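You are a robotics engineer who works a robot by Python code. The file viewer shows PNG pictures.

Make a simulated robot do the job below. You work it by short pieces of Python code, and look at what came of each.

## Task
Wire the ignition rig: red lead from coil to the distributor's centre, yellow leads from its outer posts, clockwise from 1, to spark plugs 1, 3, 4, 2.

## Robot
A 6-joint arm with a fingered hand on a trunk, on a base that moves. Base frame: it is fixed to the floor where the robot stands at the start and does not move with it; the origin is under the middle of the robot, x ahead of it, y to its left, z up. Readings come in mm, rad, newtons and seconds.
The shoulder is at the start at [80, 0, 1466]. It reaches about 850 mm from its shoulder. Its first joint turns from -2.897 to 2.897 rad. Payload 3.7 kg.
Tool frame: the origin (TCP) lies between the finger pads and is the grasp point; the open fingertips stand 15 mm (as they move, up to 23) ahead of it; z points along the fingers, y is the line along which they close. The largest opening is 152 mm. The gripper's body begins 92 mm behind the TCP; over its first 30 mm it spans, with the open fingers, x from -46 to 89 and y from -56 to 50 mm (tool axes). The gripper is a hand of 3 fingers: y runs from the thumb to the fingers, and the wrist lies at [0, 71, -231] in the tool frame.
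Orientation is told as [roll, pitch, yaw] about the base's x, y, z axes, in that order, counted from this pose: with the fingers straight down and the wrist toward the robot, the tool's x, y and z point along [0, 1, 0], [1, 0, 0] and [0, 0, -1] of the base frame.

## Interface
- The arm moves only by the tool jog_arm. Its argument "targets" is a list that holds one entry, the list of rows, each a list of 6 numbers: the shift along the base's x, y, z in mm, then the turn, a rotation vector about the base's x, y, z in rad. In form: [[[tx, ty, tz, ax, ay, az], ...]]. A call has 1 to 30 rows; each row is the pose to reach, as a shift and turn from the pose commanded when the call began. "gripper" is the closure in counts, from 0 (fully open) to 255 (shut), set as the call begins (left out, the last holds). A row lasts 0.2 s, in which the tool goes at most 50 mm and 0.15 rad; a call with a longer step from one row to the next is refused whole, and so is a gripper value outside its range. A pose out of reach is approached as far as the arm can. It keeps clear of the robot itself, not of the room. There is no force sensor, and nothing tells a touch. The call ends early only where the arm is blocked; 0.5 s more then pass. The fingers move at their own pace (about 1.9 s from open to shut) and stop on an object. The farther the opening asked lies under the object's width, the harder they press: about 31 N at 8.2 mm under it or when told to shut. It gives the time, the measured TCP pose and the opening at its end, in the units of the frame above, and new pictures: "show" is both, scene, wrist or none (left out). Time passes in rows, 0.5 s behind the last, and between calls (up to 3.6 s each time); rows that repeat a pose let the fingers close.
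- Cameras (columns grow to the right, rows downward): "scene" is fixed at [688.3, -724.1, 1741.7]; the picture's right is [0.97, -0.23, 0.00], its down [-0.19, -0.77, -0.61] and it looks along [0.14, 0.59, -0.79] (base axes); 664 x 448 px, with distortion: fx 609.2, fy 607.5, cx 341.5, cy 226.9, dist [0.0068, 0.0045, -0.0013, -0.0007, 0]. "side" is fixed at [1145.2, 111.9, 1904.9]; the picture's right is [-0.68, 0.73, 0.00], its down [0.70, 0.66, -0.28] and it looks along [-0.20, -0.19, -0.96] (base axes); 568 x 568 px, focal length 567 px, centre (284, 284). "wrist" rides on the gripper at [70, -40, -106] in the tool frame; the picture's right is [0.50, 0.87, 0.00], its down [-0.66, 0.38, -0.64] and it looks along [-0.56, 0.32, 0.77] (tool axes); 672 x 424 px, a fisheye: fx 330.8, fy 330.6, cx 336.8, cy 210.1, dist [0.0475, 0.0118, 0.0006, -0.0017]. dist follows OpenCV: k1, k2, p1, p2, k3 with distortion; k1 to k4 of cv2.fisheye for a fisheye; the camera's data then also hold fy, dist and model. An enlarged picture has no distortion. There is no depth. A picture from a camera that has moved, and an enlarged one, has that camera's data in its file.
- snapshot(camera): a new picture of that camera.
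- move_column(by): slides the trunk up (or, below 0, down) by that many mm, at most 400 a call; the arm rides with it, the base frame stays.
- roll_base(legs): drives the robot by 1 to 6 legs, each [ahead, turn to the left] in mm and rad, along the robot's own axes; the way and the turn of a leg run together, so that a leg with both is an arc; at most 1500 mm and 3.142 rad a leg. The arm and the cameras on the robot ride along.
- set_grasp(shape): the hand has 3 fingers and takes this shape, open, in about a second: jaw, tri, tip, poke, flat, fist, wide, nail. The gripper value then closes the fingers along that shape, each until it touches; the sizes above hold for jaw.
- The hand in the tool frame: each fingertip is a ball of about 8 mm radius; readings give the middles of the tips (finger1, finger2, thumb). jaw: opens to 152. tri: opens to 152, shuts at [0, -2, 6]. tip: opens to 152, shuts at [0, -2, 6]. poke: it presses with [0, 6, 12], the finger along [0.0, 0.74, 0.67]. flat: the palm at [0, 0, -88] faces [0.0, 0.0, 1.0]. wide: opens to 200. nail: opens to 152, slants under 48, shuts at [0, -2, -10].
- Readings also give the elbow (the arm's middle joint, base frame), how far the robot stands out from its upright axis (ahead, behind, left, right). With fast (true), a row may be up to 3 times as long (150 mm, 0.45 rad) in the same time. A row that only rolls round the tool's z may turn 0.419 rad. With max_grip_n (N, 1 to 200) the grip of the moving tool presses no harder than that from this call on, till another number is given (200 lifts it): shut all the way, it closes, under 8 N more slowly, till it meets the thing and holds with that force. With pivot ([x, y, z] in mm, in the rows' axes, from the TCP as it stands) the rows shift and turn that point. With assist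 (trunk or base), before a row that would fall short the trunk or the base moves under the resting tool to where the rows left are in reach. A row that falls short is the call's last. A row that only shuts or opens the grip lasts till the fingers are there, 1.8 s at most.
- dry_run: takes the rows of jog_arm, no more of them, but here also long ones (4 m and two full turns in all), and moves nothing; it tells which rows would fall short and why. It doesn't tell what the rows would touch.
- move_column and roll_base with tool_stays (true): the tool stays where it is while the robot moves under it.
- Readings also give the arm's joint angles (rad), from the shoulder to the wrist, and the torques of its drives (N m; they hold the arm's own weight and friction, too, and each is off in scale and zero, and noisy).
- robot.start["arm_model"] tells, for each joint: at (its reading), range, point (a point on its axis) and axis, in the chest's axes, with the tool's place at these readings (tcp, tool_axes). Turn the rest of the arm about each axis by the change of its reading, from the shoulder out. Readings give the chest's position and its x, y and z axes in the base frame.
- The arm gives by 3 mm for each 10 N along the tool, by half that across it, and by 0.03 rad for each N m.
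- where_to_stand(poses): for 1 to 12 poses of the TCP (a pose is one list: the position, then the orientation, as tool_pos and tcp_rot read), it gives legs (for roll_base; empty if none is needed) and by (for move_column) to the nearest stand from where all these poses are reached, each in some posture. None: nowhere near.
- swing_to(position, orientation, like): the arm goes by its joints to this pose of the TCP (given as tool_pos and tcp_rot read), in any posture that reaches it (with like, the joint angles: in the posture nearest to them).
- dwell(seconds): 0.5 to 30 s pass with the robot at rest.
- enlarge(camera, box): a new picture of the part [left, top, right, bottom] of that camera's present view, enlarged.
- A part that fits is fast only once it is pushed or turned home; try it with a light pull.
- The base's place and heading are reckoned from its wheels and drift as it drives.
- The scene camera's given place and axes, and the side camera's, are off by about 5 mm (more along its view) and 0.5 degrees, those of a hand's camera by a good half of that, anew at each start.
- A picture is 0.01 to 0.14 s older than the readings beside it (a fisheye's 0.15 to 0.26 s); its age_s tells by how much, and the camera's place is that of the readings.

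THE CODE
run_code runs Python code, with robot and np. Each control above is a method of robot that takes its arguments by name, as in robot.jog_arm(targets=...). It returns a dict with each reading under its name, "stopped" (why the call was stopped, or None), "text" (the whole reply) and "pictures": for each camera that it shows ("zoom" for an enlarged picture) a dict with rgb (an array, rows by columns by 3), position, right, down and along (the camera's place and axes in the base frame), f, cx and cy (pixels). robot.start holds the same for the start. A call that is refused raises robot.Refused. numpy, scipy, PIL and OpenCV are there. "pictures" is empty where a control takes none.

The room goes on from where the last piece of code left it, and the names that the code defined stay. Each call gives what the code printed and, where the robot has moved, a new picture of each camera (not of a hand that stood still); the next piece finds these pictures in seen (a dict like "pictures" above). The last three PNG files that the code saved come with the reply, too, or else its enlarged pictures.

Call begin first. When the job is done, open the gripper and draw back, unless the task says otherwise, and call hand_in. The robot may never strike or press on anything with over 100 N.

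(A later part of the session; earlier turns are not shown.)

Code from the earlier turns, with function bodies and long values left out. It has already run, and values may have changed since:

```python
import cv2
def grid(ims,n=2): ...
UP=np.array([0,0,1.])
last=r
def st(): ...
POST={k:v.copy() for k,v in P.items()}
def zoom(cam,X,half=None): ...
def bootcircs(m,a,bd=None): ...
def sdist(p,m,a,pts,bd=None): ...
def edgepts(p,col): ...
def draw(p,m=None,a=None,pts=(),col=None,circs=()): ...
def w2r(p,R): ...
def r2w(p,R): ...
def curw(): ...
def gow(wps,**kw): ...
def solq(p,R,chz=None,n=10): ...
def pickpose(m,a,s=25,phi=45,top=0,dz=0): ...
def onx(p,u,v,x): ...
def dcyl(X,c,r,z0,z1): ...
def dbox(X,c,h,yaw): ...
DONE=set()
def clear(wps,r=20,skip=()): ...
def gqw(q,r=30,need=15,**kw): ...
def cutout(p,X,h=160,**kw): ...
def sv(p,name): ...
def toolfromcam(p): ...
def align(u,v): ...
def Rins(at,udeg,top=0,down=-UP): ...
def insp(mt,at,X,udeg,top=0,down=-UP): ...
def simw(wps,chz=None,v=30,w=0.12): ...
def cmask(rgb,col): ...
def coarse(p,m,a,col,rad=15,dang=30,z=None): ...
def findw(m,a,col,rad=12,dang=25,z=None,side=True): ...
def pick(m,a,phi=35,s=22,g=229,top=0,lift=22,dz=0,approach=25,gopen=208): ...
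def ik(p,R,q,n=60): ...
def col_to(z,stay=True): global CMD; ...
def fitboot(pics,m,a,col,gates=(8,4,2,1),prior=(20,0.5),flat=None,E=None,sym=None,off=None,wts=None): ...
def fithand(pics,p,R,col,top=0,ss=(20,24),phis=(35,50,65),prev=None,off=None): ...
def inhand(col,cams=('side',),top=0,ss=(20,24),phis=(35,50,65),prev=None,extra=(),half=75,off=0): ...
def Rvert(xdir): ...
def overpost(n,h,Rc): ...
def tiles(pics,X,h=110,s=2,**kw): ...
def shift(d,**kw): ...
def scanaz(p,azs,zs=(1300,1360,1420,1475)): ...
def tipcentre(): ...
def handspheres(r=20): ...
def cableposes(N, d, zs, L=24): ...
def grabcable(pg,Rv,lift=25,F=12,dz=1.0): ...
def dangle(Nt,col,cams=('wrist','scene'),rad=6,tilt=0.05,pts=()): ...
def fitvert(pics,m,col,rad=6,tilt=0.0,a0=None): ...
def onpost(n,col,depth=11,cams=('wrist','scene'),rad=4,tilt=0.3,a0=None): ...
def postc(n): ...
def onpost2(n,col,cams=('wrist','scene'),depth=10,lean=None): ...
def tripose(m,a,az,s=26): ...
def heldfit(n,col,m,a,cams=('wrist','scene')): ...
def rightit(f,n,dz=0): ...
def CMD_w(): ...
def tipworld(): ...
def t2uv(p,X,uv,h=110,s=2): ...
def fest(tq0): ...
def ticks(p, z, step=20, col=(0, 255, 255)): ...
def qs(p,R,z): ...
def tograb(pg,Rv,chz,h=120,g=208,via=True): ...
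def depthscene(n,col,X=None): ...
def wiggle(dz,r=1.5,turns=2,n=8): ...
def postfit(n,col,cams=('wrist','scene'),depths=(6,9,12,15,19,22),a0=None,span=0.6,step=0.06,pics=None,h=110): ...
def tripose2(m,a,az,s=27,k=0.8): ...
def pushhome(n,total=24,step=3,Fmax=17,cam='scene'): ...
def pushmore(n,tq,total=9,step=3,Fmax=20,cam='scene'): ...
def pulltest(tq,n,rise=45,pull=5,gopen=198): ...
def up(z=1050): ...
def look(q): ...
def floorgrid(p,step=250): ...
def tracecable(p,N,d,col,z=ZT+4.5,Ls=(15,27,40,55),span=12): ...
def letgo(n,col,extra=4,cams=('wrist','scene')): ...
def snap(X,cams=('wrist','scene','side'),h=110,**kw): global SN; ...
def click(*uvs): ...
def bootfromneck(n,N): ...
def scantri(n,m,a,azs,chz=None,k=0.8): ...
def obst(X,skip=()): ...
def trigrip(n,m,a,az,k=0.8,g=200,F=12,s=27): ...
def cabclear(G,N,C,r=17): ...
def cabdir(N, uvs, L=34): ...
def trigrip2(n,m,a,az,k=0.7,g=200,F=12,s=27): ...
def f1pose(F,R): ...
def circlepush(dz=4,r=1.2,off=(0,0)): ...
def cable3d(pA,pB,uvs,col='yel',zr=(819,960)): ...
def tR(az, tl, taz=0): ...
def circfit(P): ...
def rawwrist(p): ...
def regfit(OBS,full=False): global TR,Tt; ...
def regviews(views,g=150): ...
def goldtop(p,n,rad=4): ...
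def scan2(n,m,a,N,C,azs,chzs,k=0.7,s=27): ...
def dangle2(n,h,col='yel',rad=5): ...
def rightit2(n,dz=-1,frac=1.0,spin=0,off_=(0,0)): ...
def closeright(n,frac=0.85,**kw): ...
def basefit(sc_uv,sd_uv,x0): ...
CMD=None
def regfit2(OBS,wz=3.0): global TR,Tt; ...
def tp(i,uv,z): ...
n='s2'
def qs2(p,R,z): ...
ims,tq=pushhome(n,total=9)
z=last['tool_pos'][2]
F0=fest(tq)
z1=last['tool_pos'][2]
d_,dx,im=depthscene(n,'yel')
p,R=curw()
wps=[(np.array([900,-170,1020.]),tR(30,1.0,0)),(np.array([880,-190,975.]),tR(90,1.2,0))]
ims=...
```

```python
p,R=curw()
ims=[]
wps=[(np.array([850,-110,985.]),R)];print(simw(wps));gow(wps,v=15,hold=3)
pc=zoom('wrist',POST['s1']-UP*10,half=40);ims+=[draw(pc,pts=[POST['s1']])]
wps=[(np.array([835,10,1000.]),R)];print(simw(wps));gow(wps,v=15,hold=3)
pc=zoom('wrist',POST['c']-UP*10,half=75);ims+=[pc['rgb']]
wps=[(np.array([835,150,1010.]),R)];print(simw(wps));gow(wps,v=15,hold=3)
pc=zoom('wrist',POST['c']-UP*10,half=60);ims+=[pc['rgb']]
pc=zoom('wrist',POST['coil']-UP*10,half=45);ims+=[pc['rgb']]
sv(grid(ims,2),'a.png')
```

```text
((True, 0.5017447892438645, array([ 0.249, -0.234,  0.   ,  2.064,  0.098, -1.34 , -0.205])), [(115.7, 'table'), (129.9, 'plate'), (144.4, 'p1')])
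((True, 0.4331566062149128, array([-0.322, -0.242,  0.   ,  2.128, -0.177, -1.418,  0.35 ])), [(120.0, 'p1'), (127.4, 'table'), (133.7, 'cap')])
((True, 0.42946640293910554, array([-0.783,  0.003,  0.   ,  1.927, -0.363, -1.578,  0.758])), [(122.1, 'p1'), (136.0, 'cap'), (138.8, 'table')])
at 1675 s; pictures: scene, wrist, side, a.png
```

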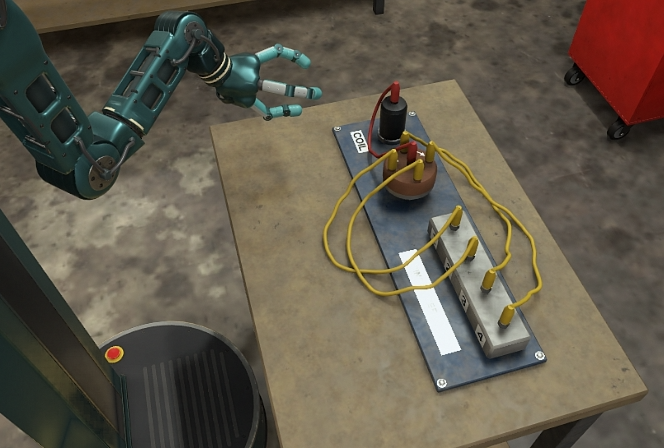

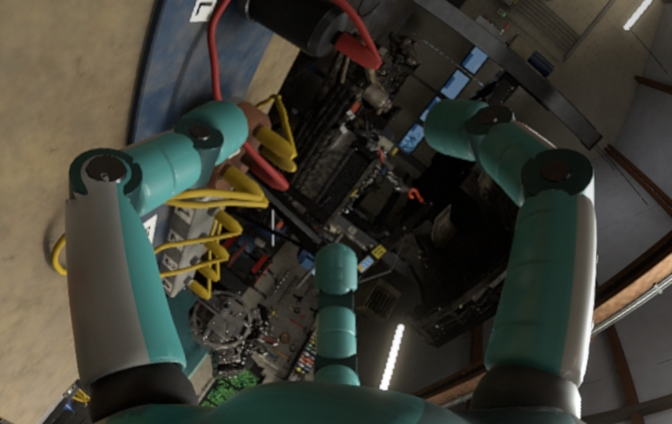

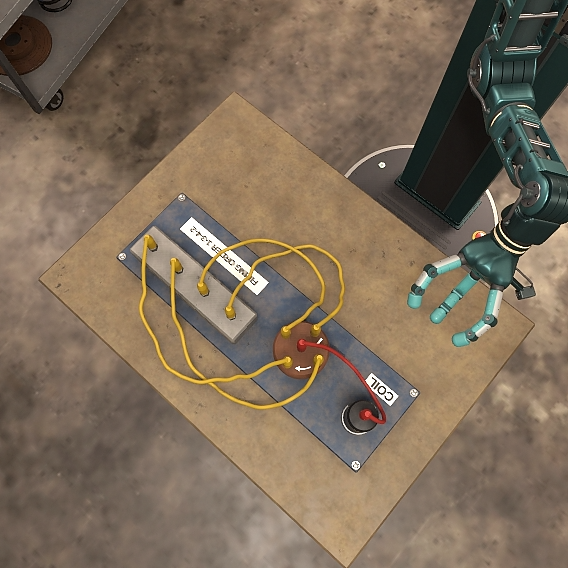

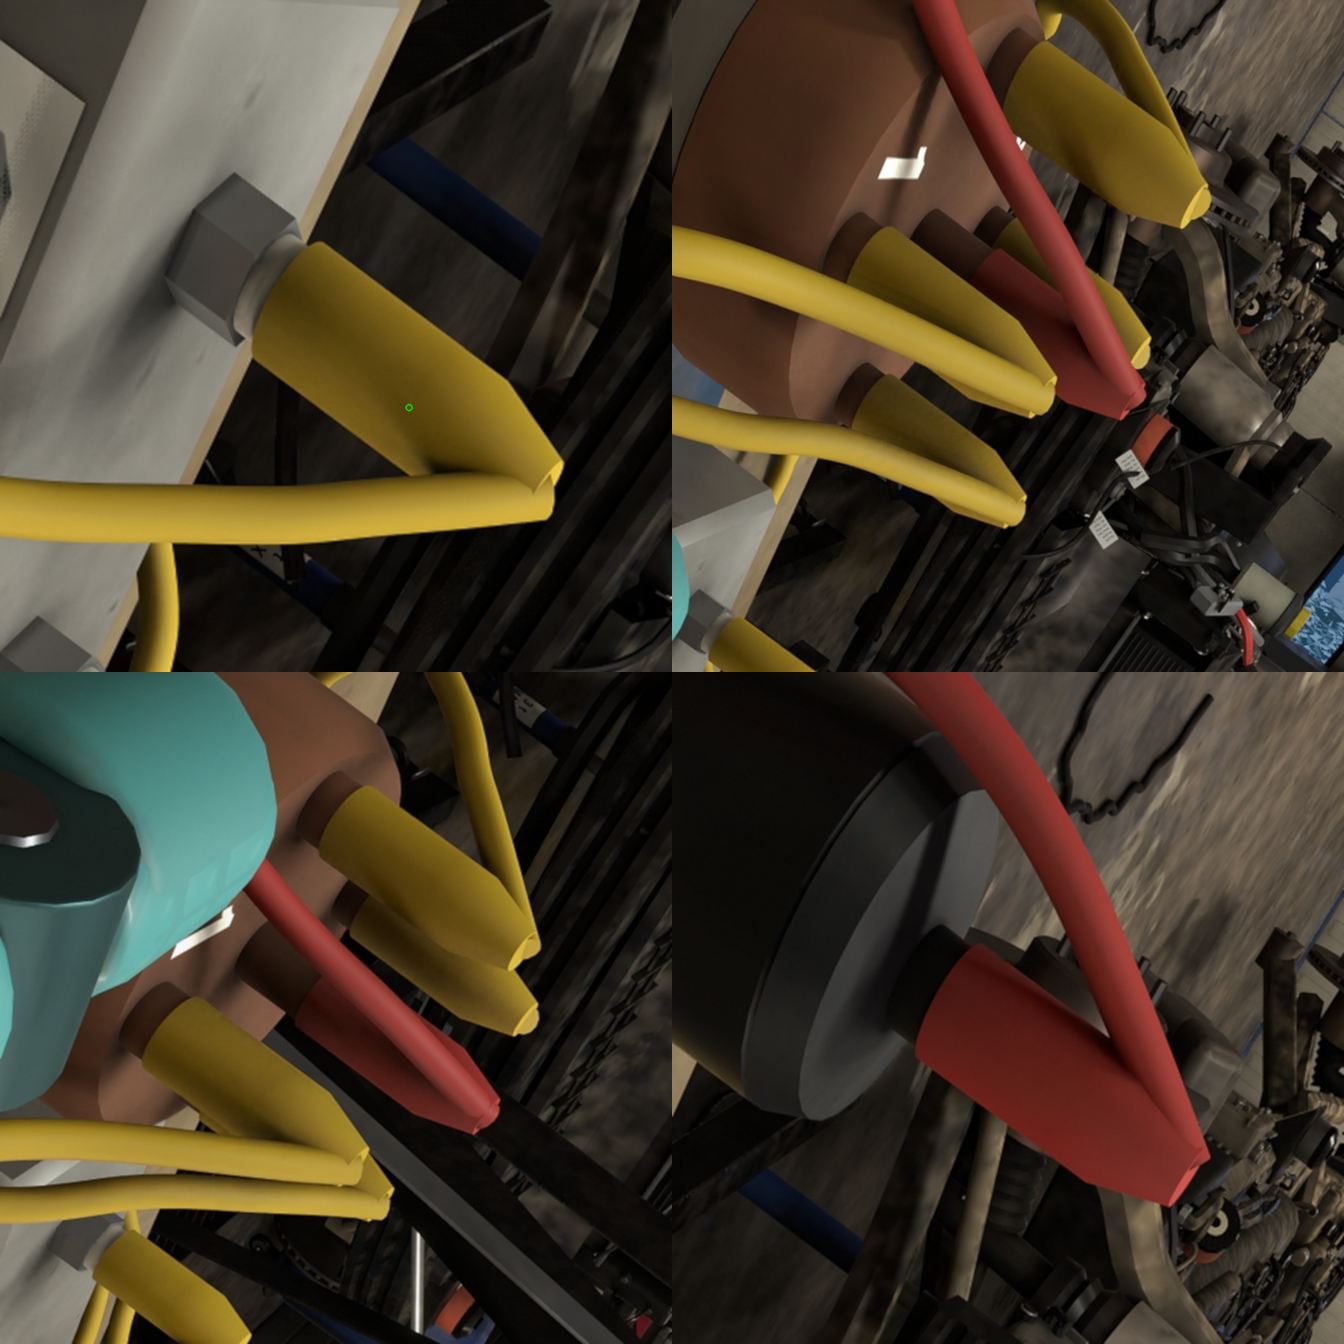

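```python
p,R=curw();wps=[(np.array([800,170,1120.]),tR(70,1.15,15))];print(simw(wps));gow(wps,v=15,hold=6,gripper=0)
robot.dwell(seconds=5)
for nn in ['coil','c','p1','p2','p3','p4','s1','s2','s3','s4']:
    print(nn,depthscene(nn,'red' if nn in('coil','c') else 'yel')[:2])
a1=robot.enlarge(camera='side',box=[115,185,425,495])['pictures']['zoom']['rgb']
a2=zoom('side',POST['c']-UP*20,half=45)['rgb']
a3=robot.enlarge(camera='scene',box=[300,70,600,370])['pictures']['zoom']['rgb']
sv(cv2.resize(a1,None,fx=2,fy=2,interpolation=cv2.INTER_CUBIC),'a.png');sv(a2,'b.png');sv(cv2.resize(a3,None,fx=1.7,fy=1.7,interpolation=cv2.INTER_CUBIC),'c.png');st()
```

```text
((True, 0.164881210839825, array([-0.64 , -0.012,  0.   ,  2.401,  0.138, -1.745,  0.881])), [(169.6, 'table'), (180.3, 'coilbody'), (181.6, 'coil')])
coil (np.float64(21.5), 0)
c (np.float64(20.5), 0)
p1 (np.float64(22.0), 0)
p2 (np.float64(22.0), 0)
p3 (np.float64(22.5), 0)
p4 (np.float64(22.5), 0)
s1 (np.float64(21.5), 0)
s2 (np.float64(21.5), 1)
s3 (np.float64(21.0), 0)
s4 (np.float64(21.0), 0)
pos [811.5, 258.6, 1120.4] rot [0.911, -0.848, -0.816] gap 150.6 tips [[73.0, 41.9, 6.0], [-73.2, 41.5, 5.8], [-0.6, -84.6, 6.0]]
  q [-0.654, -0.003, 0.0, 2.395, 0.126, -1.744, 0.892] tq [0.07, 5.27, -0.53, 4.4, -0.19, 1.18, 0.01] chest [372.8, 27.6, 1441.2] base [368.3, 24.0, 0.016] elbow [479.7, 50.3, 1098.1]
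at 1683 s; pictures: scene, wrist, side, a.png, b.png, c.png
```

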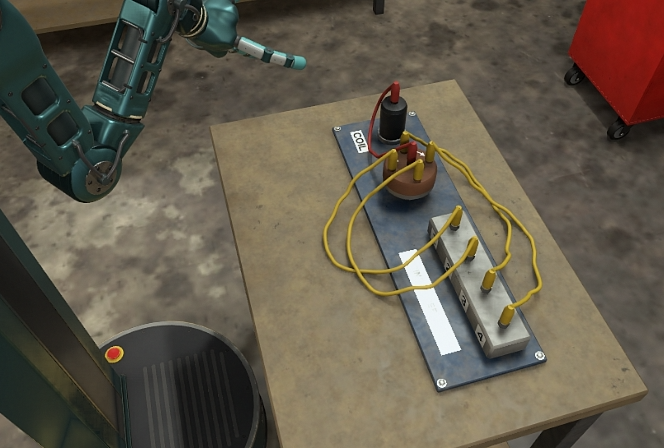

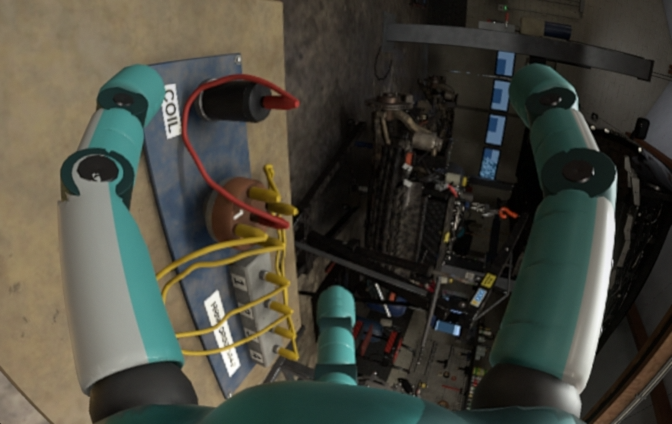

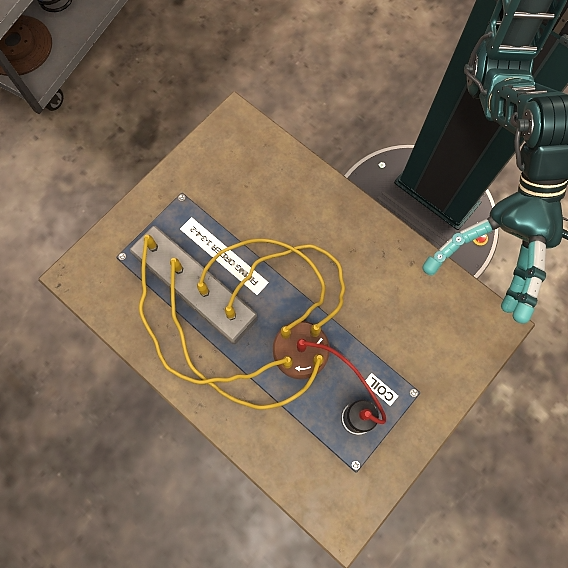

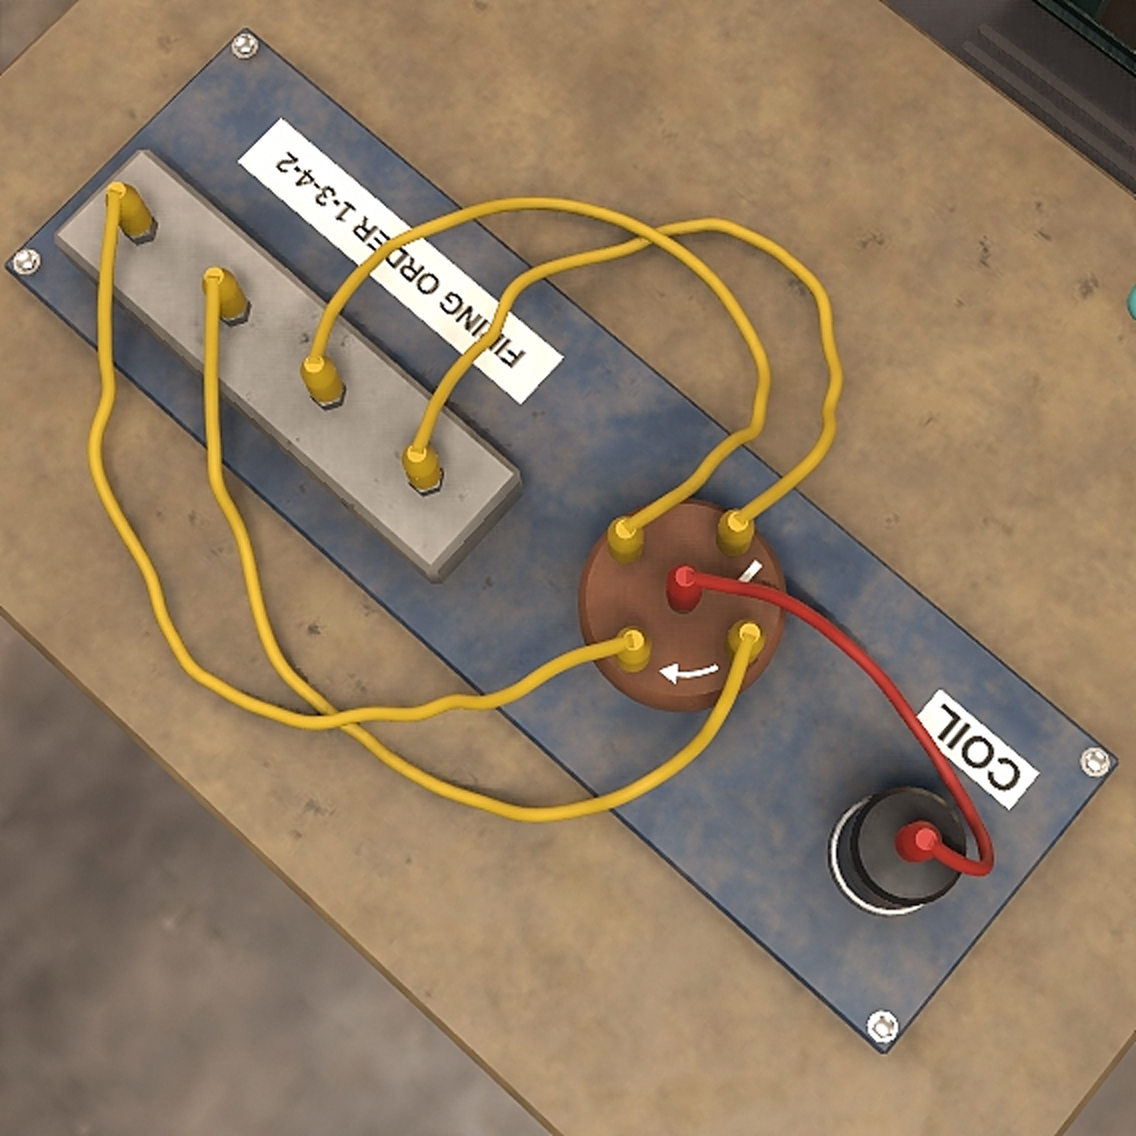

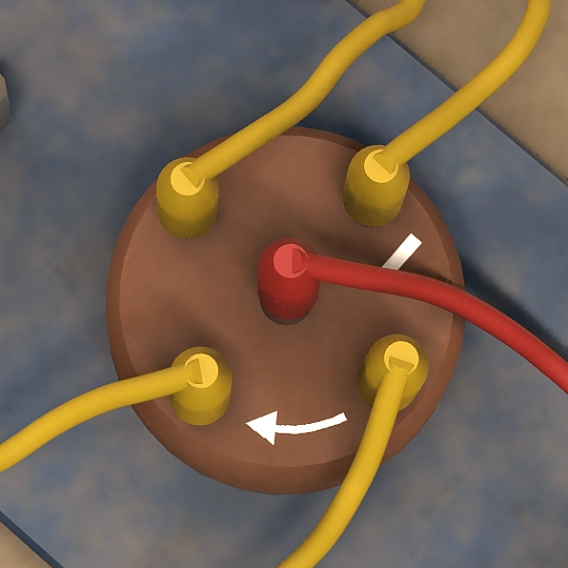

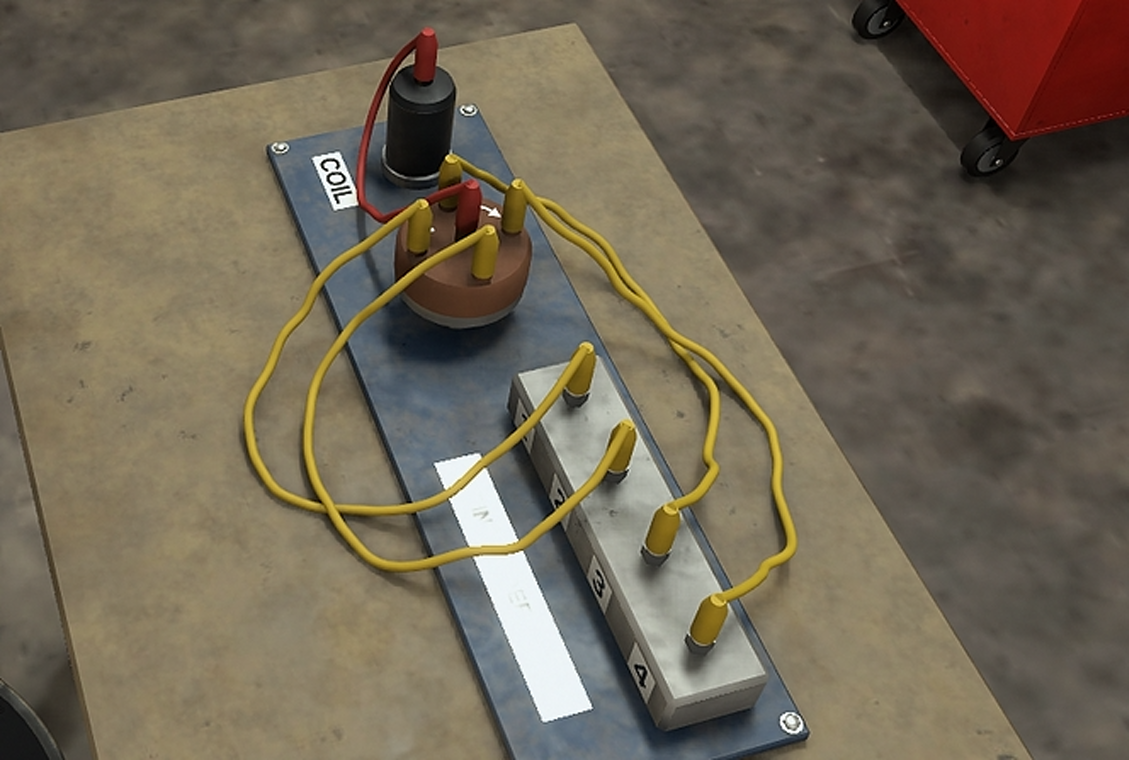

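```python
ims=[]
for nn in ['c','coil','p3']:
    pc=zoom('scene',POST[nn]-UP*10)
    ims+=tiles([pc],POST[nn]-UP*14,h=110,m=POST[nn]-UP*22,a=-UP,pts=[POST[nn]])
sv(grid(ims,3),'a.png')
print([depthscene('c','red')[:2] for _ in range(4)])
R=tR(90,1.3,0)
wps=[(np.array([835,40,1060.]),tR(80,1.2,0)),(np.array([850,-10,975.]),R)];print(simw(wps))
```

```text
[(np.float64(20.5), 0), (np.float64(21.0), 0), (np.float64(21.0), 0), (np.float64(20.5), 0)]
((True, 0.1736001876171671, array([-0.231, -0.271,  0.   ,  1.98 , -0.173, -1.131,  0.306])), [(100.9, 'p1'), (106.2, 'table'), (109.2, 'cap')])
at 1683 s; pictures: a.png
```

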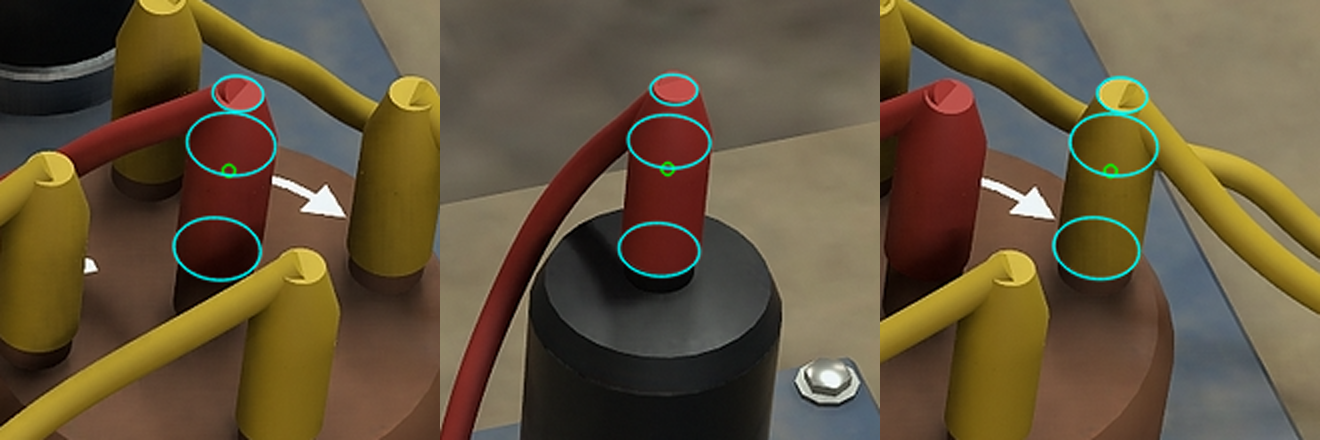

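Request:
hand_in()

```text
Handed in.
```

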